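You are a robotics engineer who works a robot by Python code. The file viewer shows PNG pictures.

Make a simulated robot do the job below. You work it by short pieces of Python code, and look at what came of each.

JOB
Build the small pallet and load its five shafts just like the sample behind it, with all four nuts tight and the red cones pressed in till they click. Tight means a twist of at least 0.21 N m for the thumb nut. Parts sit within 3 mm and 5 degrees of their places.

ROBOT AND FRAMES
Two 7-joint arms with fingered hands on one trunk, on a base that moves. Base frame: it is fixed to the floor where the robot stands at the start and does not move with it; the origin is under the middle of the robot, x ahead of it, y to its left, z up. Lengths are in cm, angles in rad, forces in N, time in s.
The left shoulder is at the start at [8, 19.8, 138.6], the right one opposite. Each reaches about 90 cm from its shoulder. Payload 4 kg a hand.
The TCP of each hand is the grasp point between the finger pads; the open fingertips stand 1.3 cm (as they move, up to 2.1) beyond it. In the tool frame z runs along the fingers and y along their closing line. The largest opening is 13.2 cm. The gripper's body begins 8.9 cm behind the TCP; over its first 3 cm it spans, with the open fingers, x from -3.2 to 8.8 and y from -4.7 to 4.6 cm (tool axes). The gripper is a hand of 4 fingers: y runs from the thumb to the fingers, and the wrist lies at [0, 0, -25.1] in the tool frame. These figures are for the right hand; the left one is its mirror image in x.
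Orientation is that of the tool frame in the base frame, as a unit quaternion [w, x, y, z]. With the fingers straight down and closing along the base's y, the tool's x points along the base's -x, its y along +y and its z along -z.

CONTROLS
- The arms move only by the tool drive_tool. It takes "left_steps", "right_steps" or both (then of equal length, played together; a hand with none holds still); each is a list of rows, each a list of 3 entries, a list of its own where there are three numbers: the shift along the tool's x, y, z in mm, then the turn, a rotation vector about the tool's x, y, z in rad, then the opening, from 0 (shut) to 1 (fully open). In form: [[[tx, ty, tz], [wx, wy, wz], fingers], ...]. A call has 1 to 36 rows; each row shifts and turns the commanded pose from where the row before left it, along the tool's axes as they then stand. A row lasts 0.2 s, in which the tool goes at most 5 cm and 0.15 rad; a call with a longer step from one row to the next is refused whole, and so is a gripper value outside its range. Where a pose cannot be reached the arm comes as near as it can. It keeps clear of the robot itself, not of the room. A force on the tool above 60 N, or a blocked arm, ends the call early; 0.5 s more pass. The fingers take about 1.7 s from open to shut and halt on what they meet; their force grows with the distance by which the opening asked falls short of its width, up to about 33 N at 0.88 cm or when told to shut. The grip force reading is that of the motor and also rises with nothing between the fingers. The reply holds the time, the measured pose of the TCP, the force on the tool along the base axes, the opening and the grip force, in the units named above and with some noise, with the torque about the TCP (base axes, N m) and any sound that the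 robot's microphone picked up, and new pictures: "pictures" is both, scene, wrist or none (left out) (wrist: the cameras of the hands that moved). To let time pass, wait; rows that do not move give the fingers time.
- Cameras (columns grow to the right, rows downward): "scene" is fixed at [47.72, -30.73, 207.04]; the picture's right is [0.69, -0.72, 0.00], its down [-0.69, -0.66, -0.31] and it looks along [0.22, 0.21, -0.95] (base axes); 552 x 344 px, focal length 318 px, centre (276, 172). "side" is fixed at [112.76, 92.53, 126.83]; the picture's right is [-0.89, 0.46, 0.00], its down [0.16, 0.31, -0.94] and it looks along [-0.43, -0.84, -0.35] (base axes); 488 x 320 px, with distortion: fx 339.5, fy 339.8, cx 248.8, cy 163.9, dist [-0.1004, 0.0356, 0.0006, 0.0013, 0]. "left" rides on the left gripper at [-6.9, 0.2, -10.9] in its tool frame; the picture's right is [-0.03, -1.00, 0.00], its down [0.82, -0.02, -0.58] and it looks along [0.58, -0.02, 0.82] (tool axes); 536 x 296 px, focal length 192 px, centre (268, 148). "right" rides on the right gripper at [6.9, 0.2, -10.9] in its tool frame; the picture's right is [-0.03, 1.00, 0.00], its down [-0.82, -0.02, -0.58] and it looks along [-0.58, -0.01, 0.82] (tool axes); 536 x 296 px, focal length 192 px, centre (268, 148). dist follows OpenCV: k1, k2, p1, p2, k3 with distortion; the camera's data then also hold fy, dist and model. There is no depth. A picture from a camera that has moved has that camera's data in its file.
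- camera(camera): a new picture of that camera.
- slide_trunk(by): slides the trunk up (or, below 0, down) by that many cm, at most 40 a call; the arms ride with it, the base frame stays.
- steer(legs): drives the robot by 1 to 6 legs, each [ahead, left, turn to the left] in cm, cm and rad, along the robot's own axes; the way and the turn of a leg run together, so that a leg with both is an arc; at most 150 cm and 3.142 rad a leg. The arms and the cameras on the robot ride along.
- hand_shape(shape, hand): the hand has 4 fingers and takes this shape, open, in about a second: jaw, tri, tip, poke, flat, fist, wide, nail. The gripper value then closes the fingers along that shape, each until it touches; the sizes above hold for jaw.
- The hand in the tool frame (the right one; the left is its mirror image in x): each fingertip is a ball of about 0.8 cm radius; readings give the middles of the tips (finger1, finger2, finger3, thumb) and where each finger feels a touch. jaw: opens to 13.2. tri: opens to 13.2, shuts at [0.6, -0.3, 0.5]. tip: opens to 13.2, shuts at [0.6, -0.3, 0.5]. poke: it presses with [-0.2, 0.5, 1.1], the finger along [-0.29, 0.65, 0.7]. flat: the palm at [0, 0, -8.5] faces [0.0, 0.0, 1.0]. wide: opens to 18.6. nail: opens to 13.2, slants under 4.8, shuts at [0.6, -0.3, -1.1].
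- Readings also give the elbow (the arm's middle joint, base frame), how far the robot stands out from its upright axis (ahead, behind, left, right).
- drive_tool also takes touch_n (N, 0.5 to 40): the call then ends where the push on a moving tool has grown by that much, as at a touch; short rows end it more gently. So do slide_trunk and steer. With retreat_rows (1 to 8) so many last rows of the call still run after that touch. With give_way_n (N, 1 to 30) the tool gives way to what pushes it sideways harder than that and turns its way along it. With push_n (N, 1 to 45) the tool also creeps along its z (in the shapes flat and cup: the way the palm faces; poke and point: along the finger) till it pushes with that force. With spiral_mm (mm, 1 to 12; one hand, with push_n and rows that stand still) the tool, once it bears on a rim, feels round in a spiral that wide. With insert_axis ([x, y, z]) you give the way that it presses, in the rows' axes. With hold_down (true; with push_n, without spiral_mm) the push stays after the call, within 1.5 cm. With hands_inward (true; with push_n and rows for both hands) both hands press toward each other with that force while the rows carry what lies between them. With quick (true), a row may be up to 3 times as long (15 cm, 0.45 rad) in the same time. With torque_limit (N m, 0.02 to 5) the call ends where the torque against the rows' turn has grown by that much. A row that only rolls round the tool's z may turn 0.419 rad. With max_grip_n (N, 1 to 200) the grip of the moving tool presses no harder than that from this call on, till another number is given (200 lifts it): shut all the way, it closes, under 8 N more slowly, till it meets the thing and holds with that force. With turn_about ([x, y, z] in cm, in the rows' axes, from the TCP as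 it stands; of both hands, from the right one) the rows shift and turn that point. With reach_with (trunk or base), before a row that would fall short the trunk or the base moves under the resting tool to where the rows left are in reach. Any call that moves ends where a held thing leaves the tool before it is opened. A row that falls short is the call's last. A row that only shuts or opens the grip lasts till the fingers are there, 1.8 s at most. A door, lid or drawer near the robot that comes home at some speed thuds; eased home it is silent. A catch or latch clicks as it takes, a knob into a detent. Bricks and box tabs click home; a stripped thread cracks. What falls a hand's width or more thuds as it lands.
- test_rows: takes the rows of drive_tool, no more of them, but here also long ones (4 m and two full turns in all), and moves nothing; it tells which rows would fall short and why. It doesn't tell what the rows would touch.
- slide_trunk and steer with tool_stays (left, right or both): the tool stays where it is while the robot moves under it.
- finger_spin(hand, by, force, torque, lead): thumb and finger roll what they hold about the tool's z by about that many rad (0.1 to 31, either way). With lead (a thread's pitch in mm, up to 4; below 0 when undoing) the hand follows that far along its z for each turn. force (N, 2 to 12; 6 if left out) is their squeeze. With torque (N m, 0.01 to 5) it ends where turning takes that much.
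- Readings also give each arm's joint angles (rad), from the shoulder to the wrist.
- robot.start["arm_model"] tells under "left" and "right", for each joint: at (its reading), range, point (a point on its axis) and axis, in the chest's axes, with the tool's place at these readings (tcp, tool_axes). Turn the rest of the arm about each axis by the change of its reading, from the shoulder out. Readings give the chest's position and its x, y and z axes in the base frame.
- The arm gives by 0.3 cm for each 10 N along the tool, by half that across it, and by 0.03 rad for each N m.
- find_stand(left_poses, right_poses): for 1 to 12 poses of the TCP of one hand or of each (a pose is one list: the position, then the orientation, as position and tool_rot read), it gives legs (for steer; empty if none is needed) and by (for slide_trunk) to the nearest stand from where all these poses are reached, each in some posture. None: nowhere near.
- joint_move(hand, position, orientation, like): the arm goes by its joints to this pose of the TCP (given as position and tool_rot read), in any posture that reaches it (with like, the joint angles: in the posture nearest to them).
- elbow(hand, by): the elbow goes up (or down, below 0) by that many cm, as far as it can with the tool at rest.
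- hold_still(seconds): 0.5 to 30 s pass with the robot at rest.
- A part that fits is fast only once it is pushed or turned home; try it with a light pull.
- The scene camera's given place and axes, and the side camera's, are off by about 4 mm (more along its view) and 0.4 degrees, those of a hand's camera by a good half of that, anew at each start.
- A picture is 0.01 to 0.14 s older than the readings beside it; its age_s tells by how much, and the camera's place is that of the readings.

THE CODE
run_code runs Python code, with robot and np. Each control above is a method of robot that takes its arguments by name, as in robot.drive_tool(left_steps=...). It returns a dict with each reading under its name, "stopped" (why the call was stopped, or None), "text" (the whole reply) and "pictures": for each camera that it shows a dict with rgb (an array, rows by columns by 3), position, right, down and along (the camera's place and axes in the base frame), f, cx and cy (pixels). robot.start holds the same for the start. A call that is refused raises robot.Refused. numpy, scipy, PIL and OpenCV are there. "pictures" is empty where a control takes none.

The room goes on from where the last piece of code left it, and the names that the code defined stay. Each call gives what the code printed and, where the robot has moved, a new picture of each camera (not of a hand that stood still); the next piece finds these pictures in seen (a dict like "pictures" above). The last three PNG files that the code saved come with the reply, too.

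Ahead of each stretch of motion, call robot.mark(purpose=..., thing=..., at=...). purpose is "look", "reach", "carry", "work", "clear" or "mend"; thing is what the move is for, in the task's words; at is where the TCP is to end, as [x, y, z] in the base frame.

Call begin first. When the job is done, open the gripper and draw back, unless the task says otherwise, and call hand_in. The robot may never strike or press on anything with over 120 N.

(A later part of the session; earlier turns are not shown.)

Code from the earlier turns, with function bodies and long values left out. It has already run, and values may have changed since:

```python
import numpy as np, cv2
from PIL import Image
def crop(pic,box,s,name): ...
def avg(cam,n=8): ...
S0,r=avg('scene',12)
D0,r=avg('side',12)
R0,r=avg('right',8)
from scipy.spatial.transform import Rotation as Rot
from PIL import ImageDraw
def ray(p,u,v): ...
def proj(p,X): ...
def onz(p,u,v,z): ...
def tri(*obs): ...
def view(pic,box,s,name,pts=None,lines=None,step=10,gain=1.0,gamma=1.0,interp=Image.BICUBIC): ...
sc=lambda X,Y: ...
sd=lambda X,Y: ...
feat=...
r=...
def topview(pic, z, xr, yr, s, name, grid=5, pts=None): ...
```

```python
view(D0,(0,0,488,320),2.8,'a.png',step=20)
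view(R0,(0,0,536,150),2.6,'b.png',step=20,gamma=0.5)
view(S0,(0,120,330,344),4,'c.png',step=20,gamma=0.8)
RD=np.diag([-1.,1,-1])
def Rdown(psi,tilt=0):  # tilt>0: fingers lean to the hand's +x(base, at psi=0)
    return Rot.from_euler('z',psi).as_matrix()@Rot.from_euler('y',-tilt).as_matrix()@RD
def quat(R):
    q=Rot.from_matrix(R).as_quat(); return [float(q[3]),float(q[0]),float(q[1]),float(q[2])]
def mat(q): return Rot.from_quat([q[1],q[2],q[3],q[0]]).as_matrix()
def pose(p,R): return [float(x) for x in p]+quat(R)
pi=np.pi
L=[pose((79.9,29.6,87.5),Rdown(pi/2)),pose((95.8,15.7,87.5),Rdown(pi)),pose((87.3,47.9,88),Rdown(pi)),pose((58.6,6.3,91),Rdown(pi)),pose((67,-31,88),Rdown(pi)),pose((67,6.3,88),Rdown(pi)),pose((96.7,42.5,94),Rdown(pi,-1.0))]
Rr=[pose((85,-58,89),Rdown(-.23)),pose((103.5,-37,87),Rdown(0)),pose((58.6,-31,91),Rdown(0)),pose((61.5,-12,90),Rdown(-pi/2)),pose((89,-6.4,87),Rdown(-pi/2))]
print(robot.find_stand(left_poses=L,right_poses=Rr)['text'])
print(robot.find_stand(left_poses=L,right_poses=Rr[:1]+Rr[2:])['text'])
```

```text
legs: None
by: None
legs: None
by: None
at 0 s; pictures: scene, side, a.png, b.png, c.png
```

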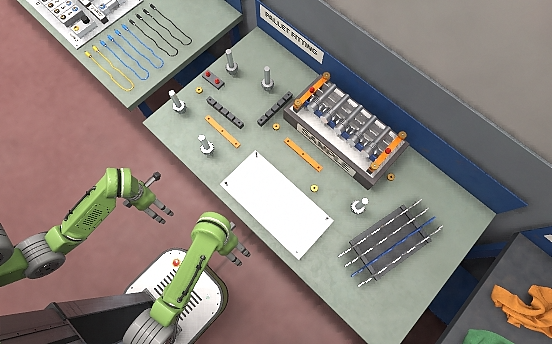

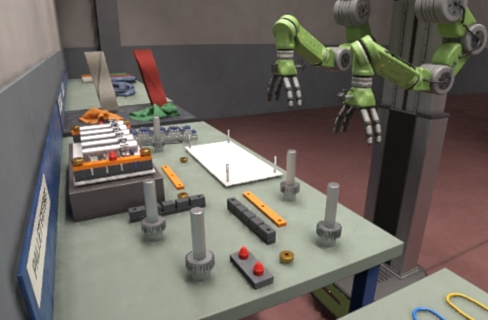

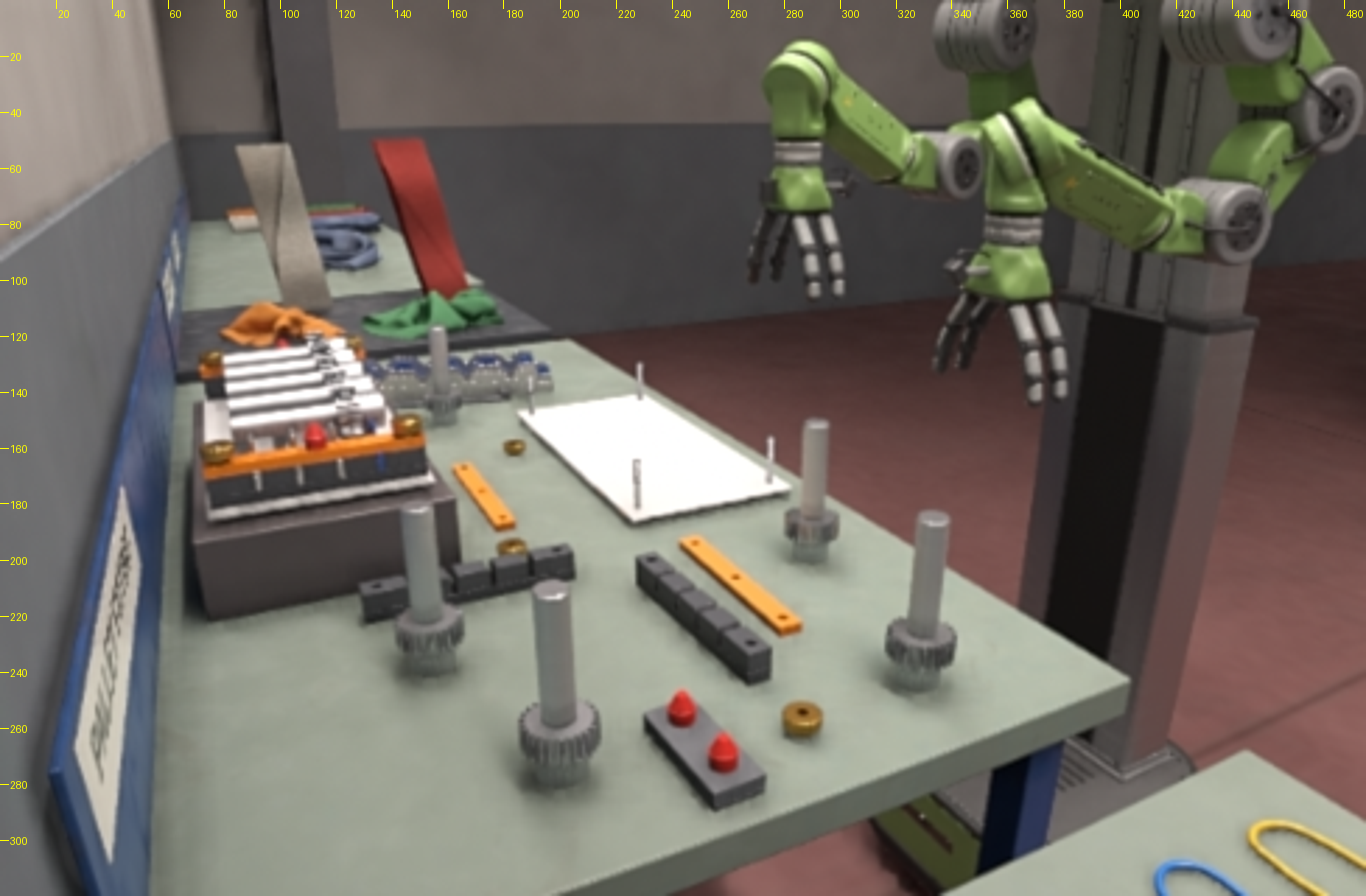

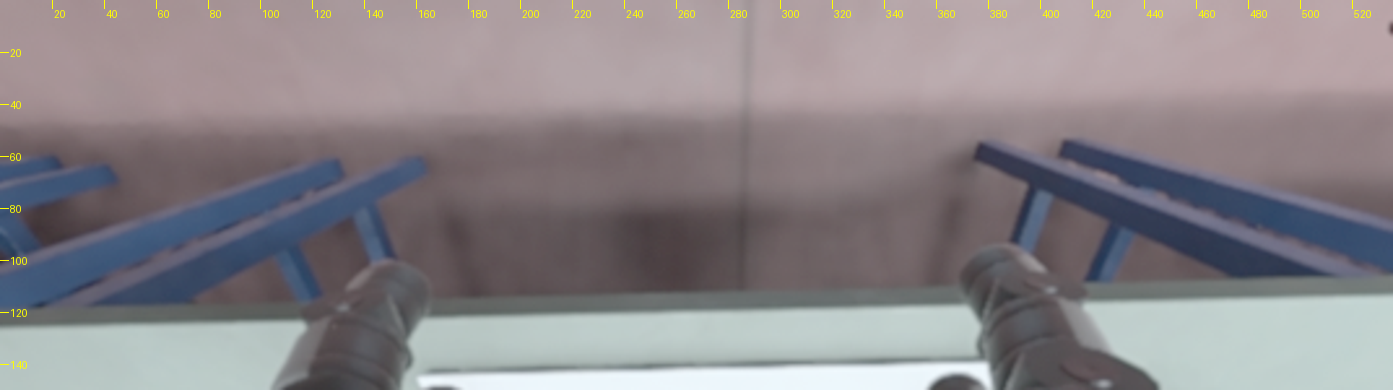

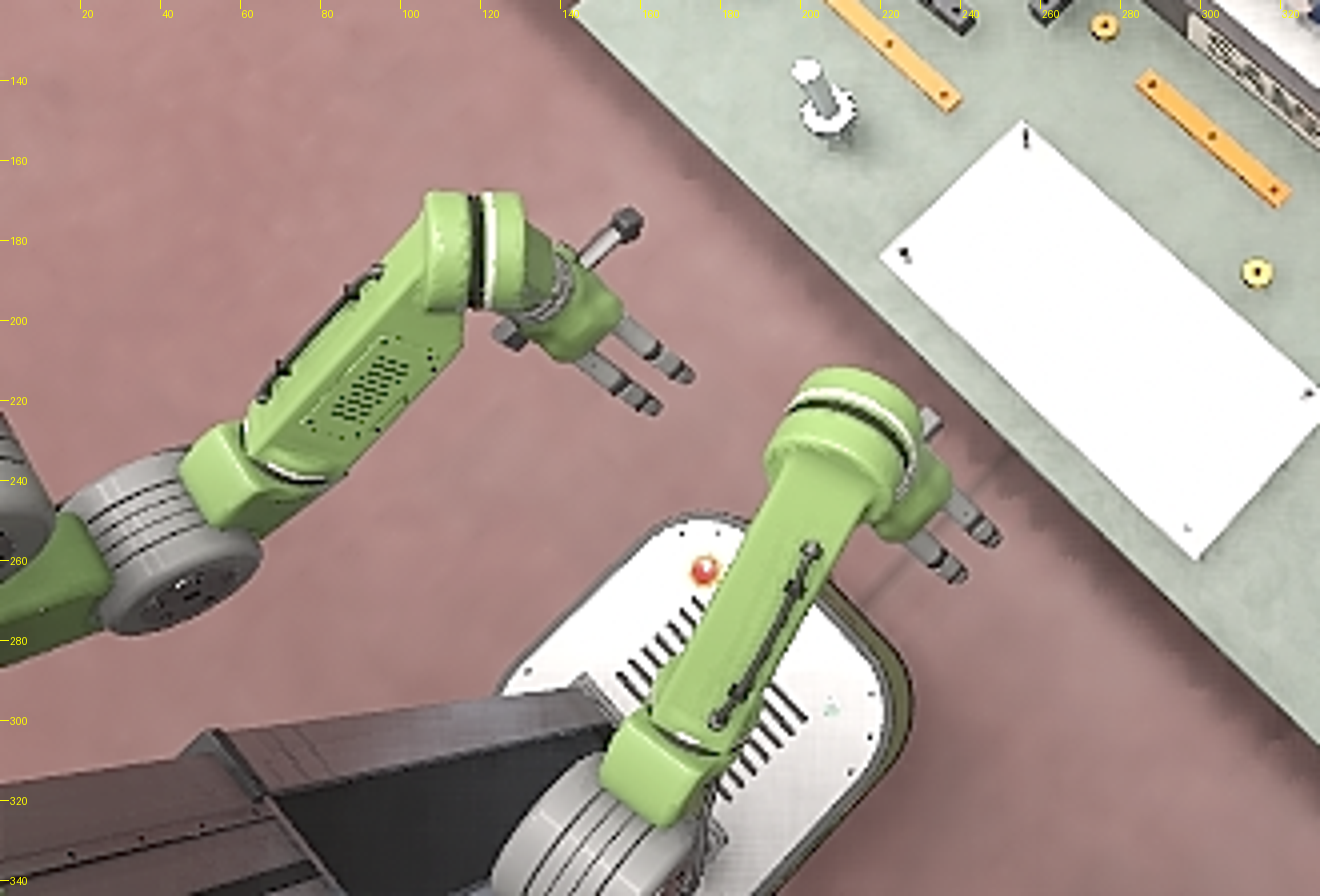

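```python
AM=robot.start['arm_model']
def fk(h,q,full=False):
    m=AM[h]; R=np.eye(3); t=np.zeros(3); pts=[]; axs=[]
    for i in range(7):
        a=np.array(m['axis'][i]); a/=np.linalg.norm(a); p=np.array(m['point'][i])
        pts.append(R@p+t); axs.append(R@a)
        Ri=Rot.from_rotvec(a*(q[i]-m['at'][i])).as_matrix()
        t=t+R@(p-Ri@p); R=R@Ri
    P=R@np.array(m['tcp'])+t; Rt=R@np.array(m['tool_axes']).T
    return (P,Rt,np.array(pts),np.array(axs)) if full else (P,Rt)
def ik(h,p,R,chest,q0=None,it=150):
    m=AM[h]; lo,hi=np.array(m['range']).T; q=np.array(m['at'] if q0 is None else q0,float); p=np.array(p)-chest
    for k in range(it):
        P,Rt,pts,axs=fk(h,q,True)
        e=np.r_[(p-P)/30,Rot.from_matrix(R@Rt.T).as_rotvec()]
        if np.linalg.norm(e)<2e-4: break
        J=np.r_[np.cross(axs,P-pts).T/30,axs.T]
        act=np.ones(7)
        for _ in range(3):
            Ja=J*act; dq=Ja.T@np.linalg.solve(Ja@Ja.T+1e-3*np.eye(6),e)
            bad=((q<=lo+1e-6)&(dq<0))|((q>=hi-1e-6)&(dq>0))
            if not bad.any(): break
            act[bad]=0
        dq*=min(1,0.25/max(1e-9,np.abs(dq).max())); q=np.clip(q+dq,lo,hi)
    return q,np.linalg.norm(e),pts+chest
# radial reach, hand down
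for drop in (45,50,55):
    ok=[]
    for r in range(8,70,2):
        q,e,pts=ik('right',(7.84+r,-19.76,-drop),Rdown(0),np.zeros(3))
        if e<2e-3: ok.append((r,round(pts[3][2]+drop)))
    print(drop,ok)
for h,ps in(('left',L),('right',Rr)):
    for p in ps:
        print(h,np.round(p[:3]),robot.find_stand(**{h+'_poses':[p]})['text'].replace('\n',' '))
```

```text
45 [(8, 23), (10, 22), (12, 21), (14, 20), (16, 20), (18, 19), (20, 19), (22, 19), (24, 18), (26, 18), (28, 18), (30, 18), (32, 18), (34, 18), (36, 18), (38, 18), (40, 19), (42, 19), (44, 19), (46, 20), (48, 21), (50, 21), (52, 22), (54, 23), (56, 25), (58, 27), (60, 29)]
50 [(8, 27), (10, 26), (12, 25), (14, 24), (16, 23), (18, 23), (20, 22), (22, 22), (24, 21), (26, 21), (28, 21), (30, 21), (32, 21), (34, 21), (36, 21), (38, 21), (40, 22), (42, 22), (44, 22), (46, 23), (48, 24), (50, 25), (52, 26), (54, 27), (56, 29), (58, 32)]
55 [(8, 31), (10, 30), (12, 29), (14, 28), (16, 27), (18, 26), (20, 26), (22, 25), (24, 25), (26, 25), (28, 24), (30, 24), (32, 24), (34, 24), (36, 25), (38, 25), (40, 25), (42, 26), (44, 26), (46, 27), (48, 28), (50, 29), (52, 30), (54, 32), (56, 35)]
left [80. 30. 88.] legs: [[30.0, 0.0, 0.0]] by: 0.0
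left [96. 16. 88.] legs: [[45.0, 0.0, 0.0]] by: 0.0
left [87. 48. 88.] legs: [[37.5, 15.0, 0.0]] by: 0.0
left [59.  6. 91.] legs: [[7.5, 0.0, 0.0]] by: 0.0
left [ 67. -31.  88.] legs: [[22.5, -30.0, 0.0]] by: 0.0
left [67.  6. 88.] legs: [[15.0, -7.5, 0.0]] by: 0.0
left [97. 42. 94.] legs: [[22.5, 7.5, 0.0]] by: -10.0
right [ 85. -58.  89.] legs: [[37.5, -15.0, 0.0]] by: 0.0
right [104. -37.  87.] legs: [[52.5, -7.5, 0.0]] by: 0.0
right [ 59. -31.  91.] legs: [[7.5, 0.0, 0.0]] by: 0.0
right [ 62. -12.  90.] legs: [[7.5, 7.5, 0.0]] by: 0.0
right [89. -6. 87.] legs: [[37.5, 7.5, 0.0]] by: 0.0
at 0 s; pictures: scene, side
```

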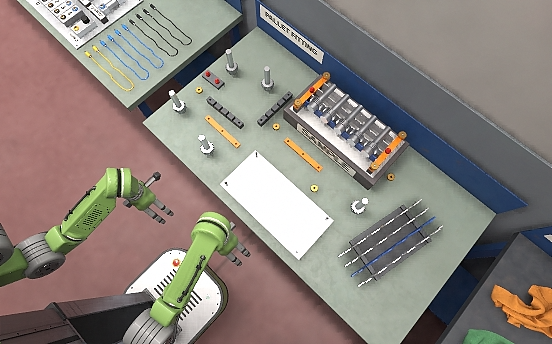

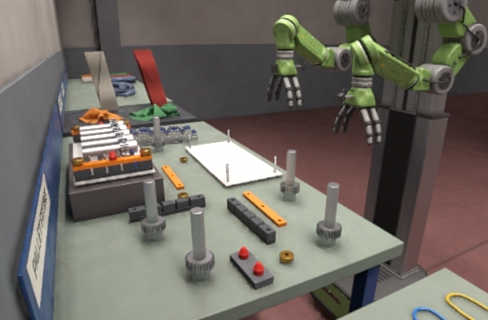

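```python
ST=dict(robot.start)
CMD={h:(np.array(ST[h+'_position']),mat(ST[h+'_tool_rot'])) for h in('left','right')}
def row(p0,R0,p1,R1,g):
    return [[float(x) for x in R0.T@(np.array(p1)-p0)*10],[float(x) for x in Rot.from_matrix(R0.T@R1).as_rotvec()],float(g)]
def test(h,ways,g=1):
    p,R=CMD[h]; rows=[]
    for p1,R1 in ways:
        rows.append(row(p,R,p1,R1,g)); p,R=np.array(p1,float),R1
    return robot.test_rows(**{h+'_steps':rows})['text']
for x in (52,56,60,63,66):
    print(x,test('right',[((x,-19.8,87),RD)]))
for x in (30,24,20,16):
    print(x,test('right',[((x,-10,92),RD)]))
print(test('left',[((31,-26+0,88),RD)]))
```

```text
52 every row is in reach
right fingertips at the last pose, as now bent (base frame): [[50.1, -12.5, 86.5], [53.7, -12.5, 86.5], [53.7, -27.3, 86.5], [50.1, -27.3, 86.5]]
56 every row is in reach
right fingertips at the last pose, as now bent (base frame): [[54.1, -12.5, 86.5], [57.7, -12.5, 86.5], [57.7, -27.3, 86.5], [54.1, -27.3, 86.5]]
60 every row is in reach
right fingertips at the last pose, as now bent (base frame): [[58.1, -12.5, 86.5], [61.7, -12.5, 86.5], [61.7, -27.3, 86.5], [58.1, -27.3, 86.5]]
63 every row is in reach
right fingertips at the last pose, as now bent (base frame): [[61.1, -12.5, 86.5], [64.7, -12.5, 86.5], [64.7, -27.3, 86.5], [61.1, -27.3, 86.5]]
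66 every row is in reach
right fingertips at the last pose, as now bent (base frame): [[64.1, -12.5, 86.5], [67.7, -12.5, 86.5], [67.7, -27.3, 86.5], [64.1, -27.3, 86.5]]
30 every row is in reach
right fingertips at the last pose, as now bent (base frame): [[28.1, -2.7, 91.5], [31.7, -2.7, 91.5], [31.7, -17.5, 91.5], [28.1, -17.5, 91.5]]
24 every row is in reach
right fingertips at the last pose, as now bent (base frame): [[22.1, -2.7, 91.4], [25.7, -2.7, 91.5], [25.7, -17.5, 91.5], [22.1, -17.5, 91.4]]
20 every row is in reach
right fingertips at the last pose, as now bent (base frame): [[18.1, -2.7, 91.4], [21.7, -2.7, 91.4], [21.7, -17.5, 91.4], [18.1, -17.5, 91.4]]
16 every row is in reach
right fingertips at the last pose, as now bent (base frame): [[14.1, -2.7, 91.4], [17.7, -2.7, 91.4], [17.7, -17.5, 91.4], [14.1, -17.5, 91.4]]
left hand would fall short: row 1 (row 1: the arm would meet the other arm; short by 18.8 cm and 0.0 rad; another posture of the arm reaches the last pose; with reach_with the robot looks for a place from which the rows are in reach)
left fingertips at the last pose, as now bent (base frame): [[32.7, -18.5, 87.6], [29.1, -18.5, 87.6], [29.1, -33.3, 87.6], [32.7, -33.3, 87.6]]
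at 0 s; pictures: scene, side
```

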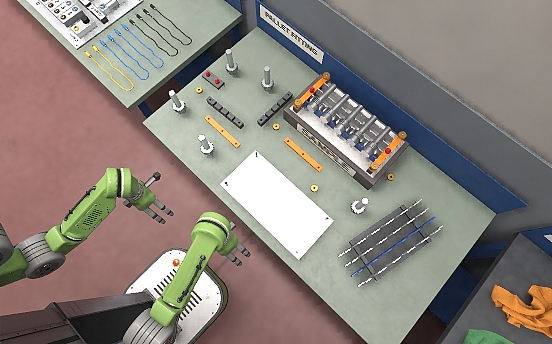

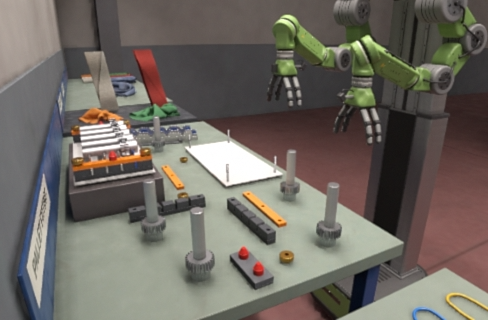

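```python
from scipy.spatial.transform import Slerp
G={'left':1.0,'right':1.0}
LOG=[]
def gap2g(w): return float(np.clip(w/13.2,0,1))
def mkpath(h,ways,v=3.6,w=0.13,blend=3.0,nmin=1,start=None):
    # ways: list of (p,R,g); corners rounded, ends eased
    p0,R0=CMD[h] if start is None else start
    K=[(np.array(p0,float),R0,G[h])]
    for wy in ways:
        K.append((np.array(wy[0],float),K[-1][1] if len(wy)<2 or wy[1] is None else wy[1],K[-1][2] if len(wy)<3 or wy[2] is None else wy[2]))
    Ps=[];Qs=[];Gs=[]
    for (a,Ra,ga),(b,Rb,gb) in zip(K[:-1],K[1:]):
        rv=Rot.from_matrix(Ra.T@Rb).as_rotvec()
        n=max(2,int(max(np.linalg.norm(b-a)/v,np.linalg.norm(rv)/w)*40))
        for t in np.arange(n)/n:
            Ps.append(a+(b-a)*t);Qs.append(Rot.from_matrix(Ra)*Rot.from_rotvec(rv*t));Gs.append(ga+(gb-ga)*t)
    Ps.append(K[-1][0]);Qs.append(Rot.from_matrix(K[-1][1]));Gs.append(K[-1][2])
    Ps=np.array(Ps);Gs=np.array(Gs);Q=np.array([q.as_quat() for q in Qs])
    for i in range(1,len(Q)):
        if Q[i]@Q[i-1]<0: Q[i]*=-1
    A=np.c_[Ps,Q,Gs]; m=max(1,int(40*2*blend/3.6))
    A=np.r_[np.repeat(A[:1],m,0),A,np.repeat(A[-1:],m,0)]
    k=np.ones(m)/m; A=np.stack([np.convolve(A[:,j],k,'valid') for j in range(8)],1)
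    n=max(nmin,int(np.ceil(len(A)/40))); idx=np.linspace(0,len(A)-1,n+1)[1:]
    out=[]
    for i in idx:
        a=A[int(round(i))]; out.append((a[:3],Rot.from_quat(a[3:7]).as_matrix(),float(np.clip(a[7],0,1))))
    out[-1]=K[-1]
    return out
def torows(h,path):
    p,R=CMD[h]; rows=[]
    for p1,R1,g in path:
        rows.append(row(p,R,p1,R1,g)); p,R=p1,R1
    return rows
def note(r,hs=('left','right'),quiet=False):
    global ST
    ST.update({k:v for k,v in r.items() if k!='pictures'}); LOG.append(r)
    if quiet: return
    for h in hs:
        p=np.array(r[h+'_position']);R=mat(r[h+'_tool_rot'])
        print(h,'t',r['clock'],'p',p,'dcmd',p-CMD[h][0],'drot(mrad)',np.round(1000*Rot.from_matrix(R@CMD[h][1].T).as_rotvec()),'F',r[h+'_ft_force'],'T',r[h+'_torque'],'gap',r[h+'_finger_gap'],'grip',r[h+'_grip_force'])
    if r['stopped']: print('STOPPED',r['stopped'])
    extra={k:v for k,v in r.items() if k not in robot.start and k!='pictures'}
    if extra: print(extra)
def sync(h,r=None):
    r=r or ST; CMD[h]=(np.array(r[h+'_position']),mat(r[h+'_tool_rot']))
def run(paths,check=True,pics='wrist',quiet=False,**kw):
    n=max(len(p) for p in paths.values())
    paths={h:p+[p[-1]]*(n-len(p)) for h,p in paths.items()}
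    for s in range(0,n,36):
        args={h+'_steps':torows(h,p[s:s+36]) for h,p in paths.items()}
        if check:
            t=robot.test_rows(**args)['text']
            if 'fall short' in t: print(t); raise Exception('unreachable')
        if pics and s+36>=n: args['pictures']=pics
        r=robot.drive_tool(**args,**kw)
        for h,p in paths.items():
            e=p[s:s+36][-1]; CMD[h]=(np.array(e[0]),e[1]); G[h]=e[2]
        note(r,list(paths),quiet)
        if r['stopped']:
            for h in paths: sync(h,r)
            break
    return r
def go(h,ways,v=3.6,w=0.13,blend=3.0,nmin=1,**kw):
    return run({h:mkpath(h,ways,v,w,blend,nmin)},**kw)
CMD['left']=(CMD['left'][0],RD.copy()); CMD['right']=(CMD['right'][0],RD.copy())
robot.mark(purpose='reach',thing='slotted bar',at=[73.3,8.1,105.5])
r=go('left',[(CMD['left'][0]+[0,0,7],None,gap2g(7))])
print(r['text'])
r=robot.steer(legs=[[38,-8,0]])
print(r['text']); note(r)
```

```text
left hand would fall short: row 4 (row 4: joint 3, 6 at its end (1 is at the shoulder); short by 1.1 cm and 0.0 rad; no clear posture reaches the last pose from here; it does with the base -7.1 cm ahead and 7.1 to the left; it does with the tool turned by [0.192, -0.192, 0.0] rad about the base axes; with reach_with the robot looks for a place from which the rows are in reach)
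left fingertips at the last pose, as now bent (base frame): [[37.0, 23.6, 105.2], [33.4, 23.6, 105.2], [33.4, 8.8, 105.2], [37.0, 8.8, 105.2]]
Traceback (most recent call last):
  File "code8", line 69, in <module>
    r=go('left',[(CMD['left'][0]+[0,0,7],None,gap2g(7))])
  File "code8", line 66, in go
    return run({h:mkpath(h,ways,v,w,blend,nmin)},**kw)
  File "code8", line 55, in run
    if 'fall short' in t: print(t); raise Exception('unreachable')
                                    ^^^^^^^^^^^^^^^^^^^^^^^^^^^^^^
Exception: unreachable
at 0 s; pictures: scene, side
```

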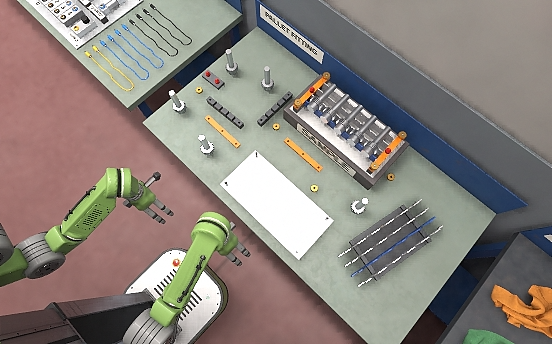

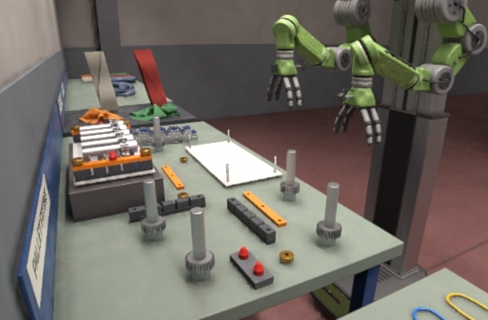

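```python
for r_ in (10,14,18,22,27,32,38,44,50,54,57,60):
    zs=[]
    for z in np.arange(86,125,1.):
        q,e,pts=ik('right',(7.84+r_,-19.76,z),Rdown(0),np.array([0,0,138.5]),it=60)
        if e<2e-3: zs.append(z)
    print(r_,(min(zs),max(zs)) if zs else None)
```

```text
10 (np.float64(86.0), np.float64(100.0))
14 (np.float64(86.0), np.float64(100.0))
18 (np.float64(86.0), np.float64(101.0))
22 (np.float64(86.0), np.float64(102.0))
27 (np.float64(86.0), np.float64(104.0))
32 (np.float64(86.0), np.float64(104.0))
38 (np.float64(86.0), np.float64(106.0))
44 (np.float64(86.0), np.float64(111.0))
50 (np.float64(86.0), np.float64(120.0))
54 (np.float64(86.0), np.float64(123.0))
57 (np.float64(86.0), np.float64(124.0))
60 (np.float64(89.0), np.float64(124.0))
at 0 s; pictures: none, as the robot has not moved
```

```python
robot.mark(purpose='reach',thing='slotted bar',at=[73.3,8.1,101.7])
r=go('left',[(CMD['left'][0]+[0,0,3],None,gap2g(7))],pics=None)
print(r['text'])
r=robot.steer(legs=[[38,-8,0]])
print(r['text']); note(r)
```

```text
left t 1.9 p [ 35.26  16.2  101.74] dcmd [-0.07  0.08  0.08] drot(mrad) [0. 2. 0.] F [0.0, -0.4, -0.1] T [0.0, -0.03, 0.02] gap 7.02 grip 0.0
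{"left joints allow a turn about the tool's z of": [0.524, -5.585]}
clock: 1.9
left_position: [35.26, 16.2, 101.74]
left_tool_rot: [-0.001, 0.0, 1.0, 0.0]
left_ft_force: [0.0, -0.4, -0.1]
left_torque: [0.0, -0.03, 0.02]
left_finger_gap: 7.02
left_grip_force: 0.0
left_shape: jaw
left_fingertips: [[-1.74, 4.15, 0.57], [1.81, 4.18, 0.62], [1.84, -4.19, 0.61], [-1.81, -4.38, 0.53]]
left_joint angles: [-0.126, -0.998, 1.583, 1.419, 2.014, 2.676, -2.571]
left_elbow: [6.35, 20.25, 117.39]
right_position: [43.94, -13.12, 105.43]
right_tool_rot: [-0.001, 0.0, 1.0, 0.0]
right_ft_force: [-0.7, -1.1, 0.1]
right_torque: [0.0, 0.01, -0.05]
right_finger_gap: 13.19
right_grip_force: 0.0
right_shape: jaw
right_fingertips: [[1.83, 7.4, 0.51], [-1.82, 7.43, 0.55], [-1.85, -7.4, 0.49], [1.83, -7.4, 0.48]]
right_joint angles: [-0.178, -0.55, 1.632, 0.972, 1.862, 2.843, 0.471]
right_elbow: [15.44, -18.16, 119.6]
left joints allow a turn about the tool's z of: [0.524, -5.585]
trunk travel left (down, up): [-79.5, 4.5]
robot x, y, heading: [-0.23, 0.38, -0.002]
stands out: [49.9, 27.5, 27.5, 27.6]
chest position: [0.05, 0.06, 138.51]
chest axes: [[1.0, 0.0, -0.0011], [0.0, 1.0, -0.0001], [0.0011, 0.0001, 1.0]]
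clock: 5.1
left_position: [73.43, 8.24, 101.72]
left_tool_rot: [-0.002, -0.001, 1.0, 0.0]
left_ft_force: [0.6, 0.5, -0.8]
left_torque: [0.0, -0.03, 0.0]
left_finger_gap: 6.98
left_grip_force: 0.1
left_shape: jaw
left_fingertips: [[-1.89, 4.25, 0.52], [1.82, 4.11, 0.48], [1.84, -4.16, 0.46], [-1.84, -4.33, 0.5]]
left_joint angles: [-0.129, -0.997, 1.581, 1.419, 2.014, 2.676, -2.569]
left_elbow: [44.25, 11.94, 117.55]
right_position: [82.07, -21.28, 105.3]
right_tool_rot: [-0.002, 0.0, 1.0, 0.0]
right_ft_force: [-0.1, 0.0, 0.1]
right_torque: [-0.02, 0.02, -0.01]
right_finger_gap: 13.19
right_grip_force: 0.1
right_shape: jaw
right_fingertips: [[1.83, 7.4, 0.51], [-1.82, 7.43, 0.55], [-1.85, -7.4, 0.49], [1.83, -7.4, 0.48]]
right_joint angles: [-0.178, -0.548, 1.63, 0.972, 1.864, 2.843, 0.471]
right_elbow: [53.66, -26.36, 119.53]
trunk travel left (down, up): [-79.5, 4.5]
robot x, y, heading: [38.15, -8.05, 0.004]
stands out: [50.1, 27.5, 27.5, 27.7]
chest position: [38.26, -8.03, 138.55]
chest axes: [[1.0, 0.0008, -0.0023], [-0.0008, 1.0, 0.0], [0.0023, 0.0, 1.0]]
left t 5.1 p [ 73.43   8.24 101.72] dcmd [38.1  -7.88  0.06] drot(mrad) [0. 4. 2.] F [0.6, 0.5, -0.8] T [0.0, -0.03, 0.0] gap 6.98 grip 0.1
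right t 5.1 p [ 82.07 -21.28 105.3 ] dcmd [38.11 -8.14 -0.09] drot(mrad) [0. 4. 0.] F [-0.1, 0.0, 0.1] T [-0.02, 0.02, -0.01] gap 13.19 grip 0.1
at 5 s; pictures: scene, right, left, side
```

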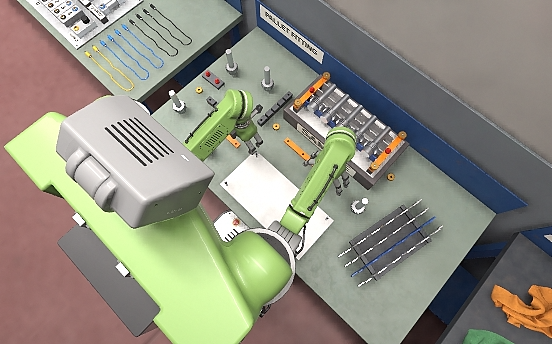

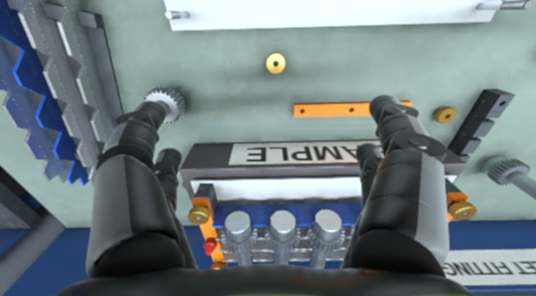

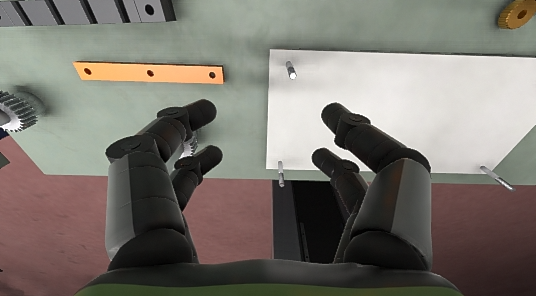

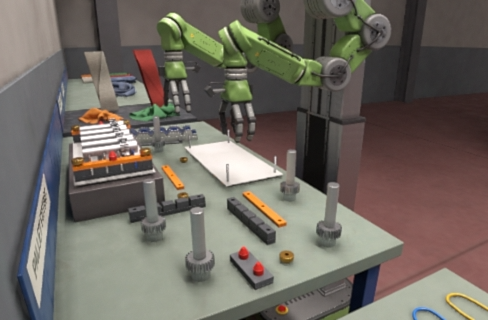

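```python
sync('left');sync('right')
VW={}
def keep(name,h,n=3):
    p,_=avg(h,n); p['tcp']=np.array(ST[h+'_position']); p['R']=mat(ST[h+'_tool_rot']); p['q']=np.array(ST[h+'_joint angles']); p['tips']=np.array(ST[h+'_fingertips']); p['hand']=h
    p['chest']=np.array(ST['chest position']); p['cmd']=(CMD[h][0].copy(),CMD[h][1].copy())
    VW[name]=p
    Rc=np.array([p['right'],p['down'],p['along']]).T
    print(name,'cam in tool',p['R'].T@(p['position']-p['tcp']),np.round((p['R'].T@Rc).T,4).tolist())
    return p
L1=keep('L1','left');R1=keep('R1','right')
view(L1,(0,0,536,220),2.8,'a.png',step=20)
view(R1,(0,0,300,280),4.5,'b.png',step=20)
view(R1,(236,0,536,280),4.5,'c.png',step=20)
```

```text
L1 cam in tool [ -6.98   0.26 -10.87] [[-0.024, -0.9997, -0.0009], [0.8173, -0.0191, -0.5759], [0.5758, -0.0145, 0.8175]]
R1 cam in tool [  6.85   0.11 -10.94] [[-0.0243, 0.9997, 0.0002], [-0.8156, -0.0197, -0.5784], [-0.5783, -0.0143, 0.8157]]
at 5 s; pictures: a.png, b.png, c.png
```

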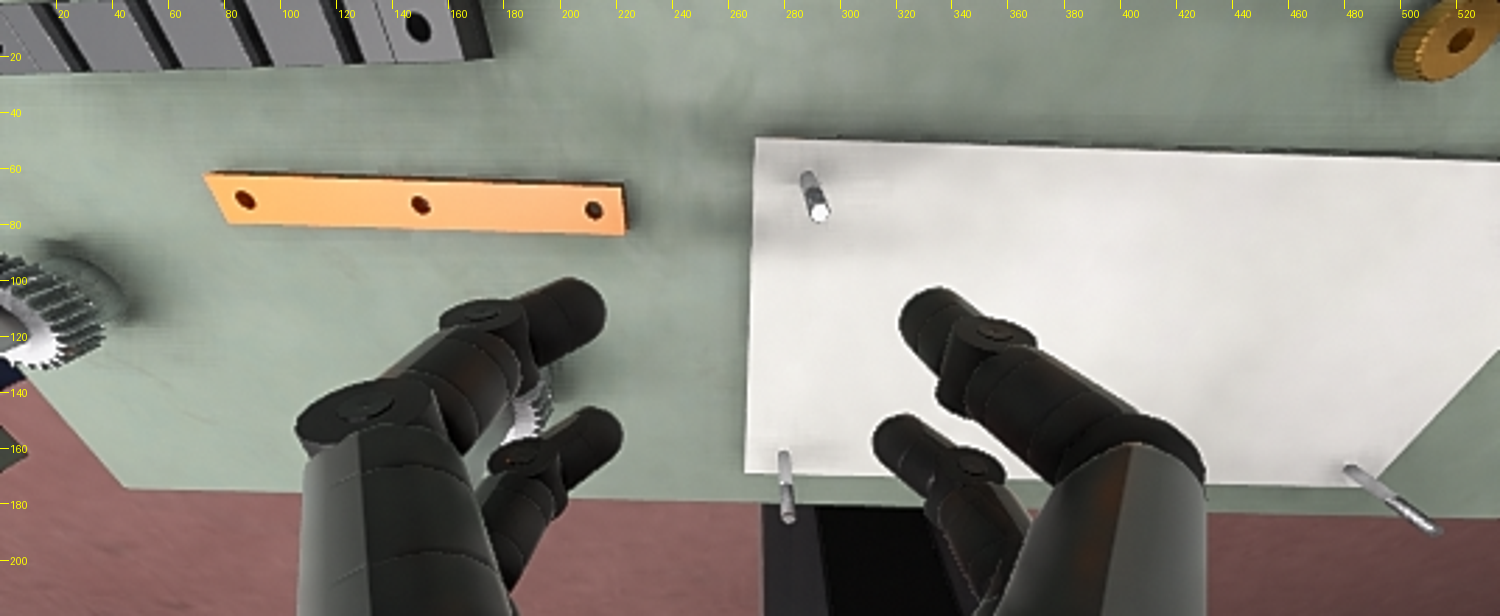

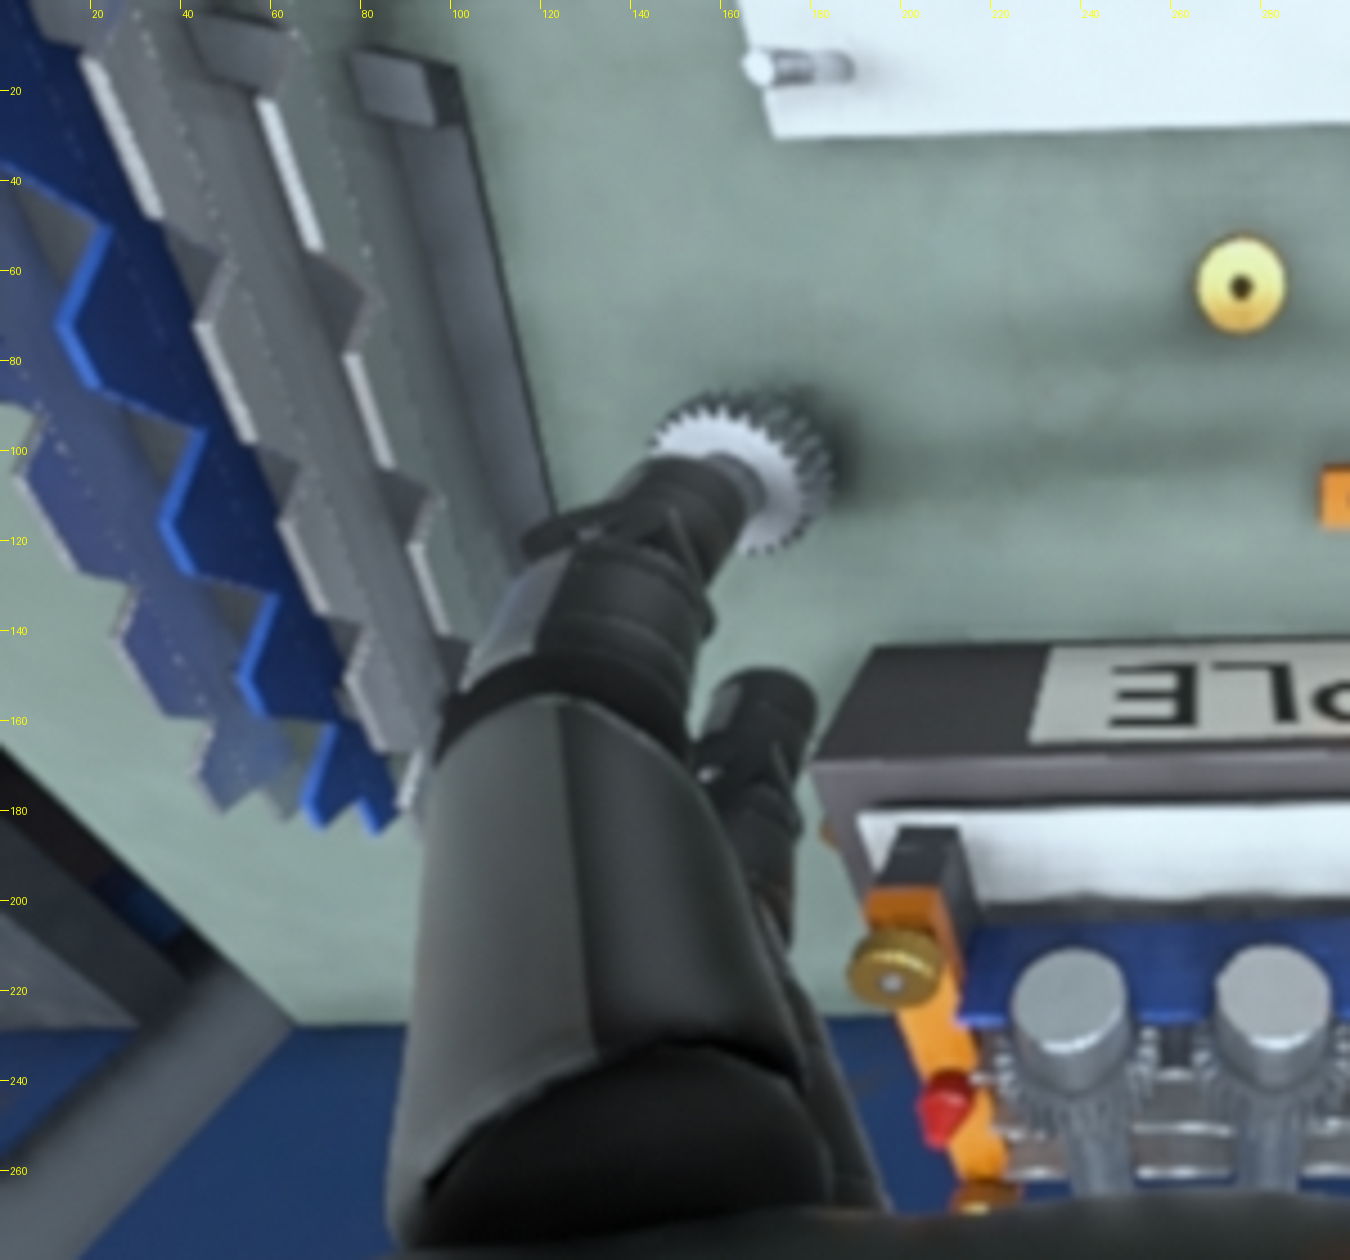

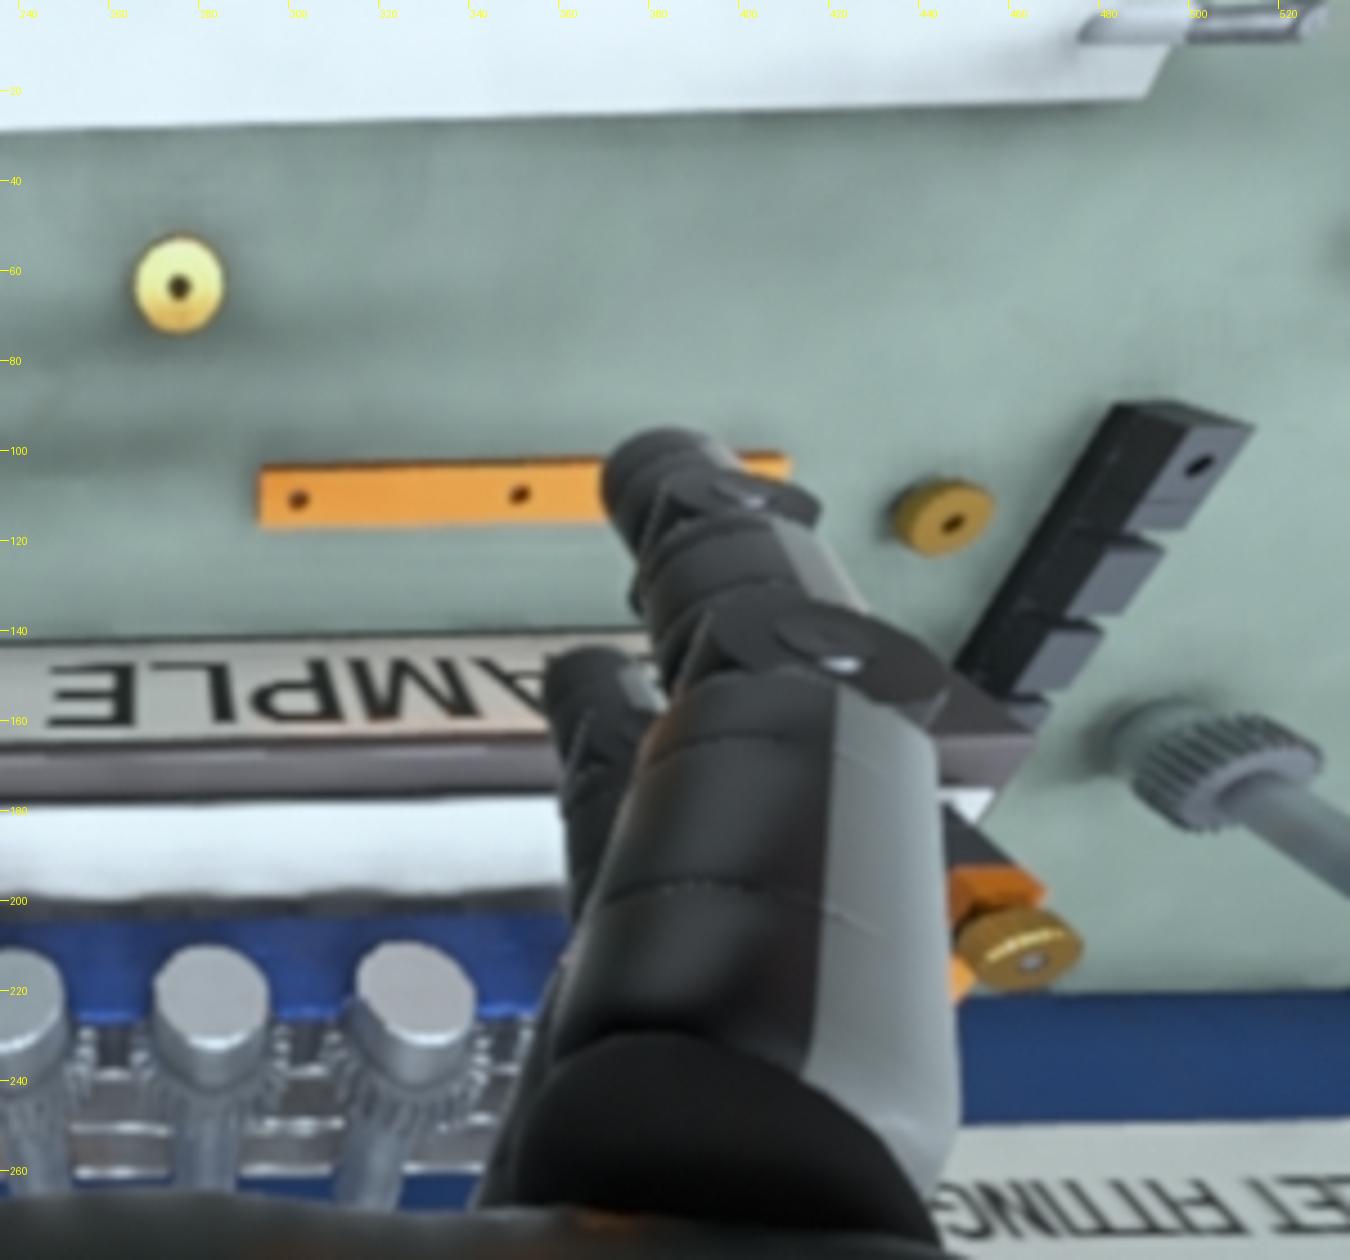

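```python
def toolray(p,u,v): return p['R'].T@(p['position']-p['tcp']), p['R'].T@ray(p,u,v)
for uv in[(130,145),(173,112),(106,152),(355,119),(431,170)]:
    o,d=toolray(L1,*uv); print(uv,o+d*(-2.8-o[0])/d[0])
def blob(p,u,v,r=4,dark=True,it=3):
    g=p['rgb'].astype(float).mean(2); H,W=g.shape
    yy,xx=np.mgrid[:H,:W]+.5
    for _ in range(it):
        d=np.hypot(xx-u,yy-v); ring=(d>r)&(d<r+1.2); m=d<=r
        bg=np.median(g[ring]); w=(bg-g[m]) if dark else (g[m]-bg)
        w=np.clip(w,0,0.7*w.max()); w=np.clip(w-0.15*w.max(),0,None)
        u,v=(w@xx[m])/w.sum(),(w@yy[m])/w.sum()
    return round(u,2),round(v,2)
VW['S0']=S0;VW['D0']=D0;VW['R0']=R0
R0['hand']='right';S0['hand']='scene';D0['hand']='side'
OBS={}
def ob(vn,name,u,v,r=0,dark=True,sig=None):
    if r:
        u2,v2=blob(VW[vn],u,v,r,dark)
        if np.hypot(u2-u,v2-v)>1.5: print('moved',vn,name,(u,v),(u2,v2))
        u,v=u2,v2
    OBS[(vn,name)]=(u,v,sig or (0.25 if r else 0.5))
for k,(a,b) in feat.items():
    hole=k[0] in 'obn'
    ob('S0',k,*sc(*a),r=1.6 if hole else 0,sig=None if k[0]!='c' else 1.5); ob('D0',k,*sd(*b),r=0,sig=None if k[0]!='c' else 1.5)
f=lambda X,Y:(X/2.8,Y/2.8)
ob('L1','o1a',*f(245,200),r=5);ob('L1','o1m',*f(421,205),r=4.5);ob('L1','o1b',*f(594,210),r=4.5);ob('L1','b1b',*f(418,27),r=6.5)
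ob('L1','n3',*f(1462,40),r=5.5);ob('L1','pBL',*f(756,138));ob('L1','pFL',*f(745,472))
ob('L1','tBL',*f(820,213));ob('L1','tFL',*f(788,518));ob('L1','tFR',*f(1436,530))
ob('L1','uBL',*f(809,180),sig=1);ob('L1','uFL',*f(785,455),sig=1);ob('L1','uFR',*f(1350,468),sig=1)
f=lambda X,Y:(236+X/4.5,Y/4.5)
ob('R1','n3',*f(179,287),r=4);ob('R1','o2b',*f(299,499),r=3.5);ob('R1','o2m',*f(520,494),r=3.5);ob('R1','n2',*f(952,523),r=3.5);ob('R1','b2a',*f(1200,465),r=4)
ob('R1','pBL',*f(1143,98));ob('R1','pBR',775/4.5,139/4.5);ob('R1','tBR',759/4.5,67/4.5);ob('R1','tBL',*f(1314,20),sig=1);ob('R1','uBR',838/4.5,68/4.5,sig=1);ob('R1','uBL',*f(1098,26),sig=1)
view(D0,(180,120,290,195),12,'a.png',step=5)
view(L1,(255,40,315,200),8,'b.png')
view(S0,(210,140,345,270),10,'c.png',gamma=3)
```

```text
(130, 145) [-2.8   5.32 -4.91]
(173, 112) [-2.8   4.89 -1.97]
(106, 152) [-2.8   5.89 -5.37]
(355, 119) [-2.8  -4.13 -2.32]
(431, 170) [-2.8  -5.3  -6.03]
at 5 s; pictures: a.png, b.png, c.png
```

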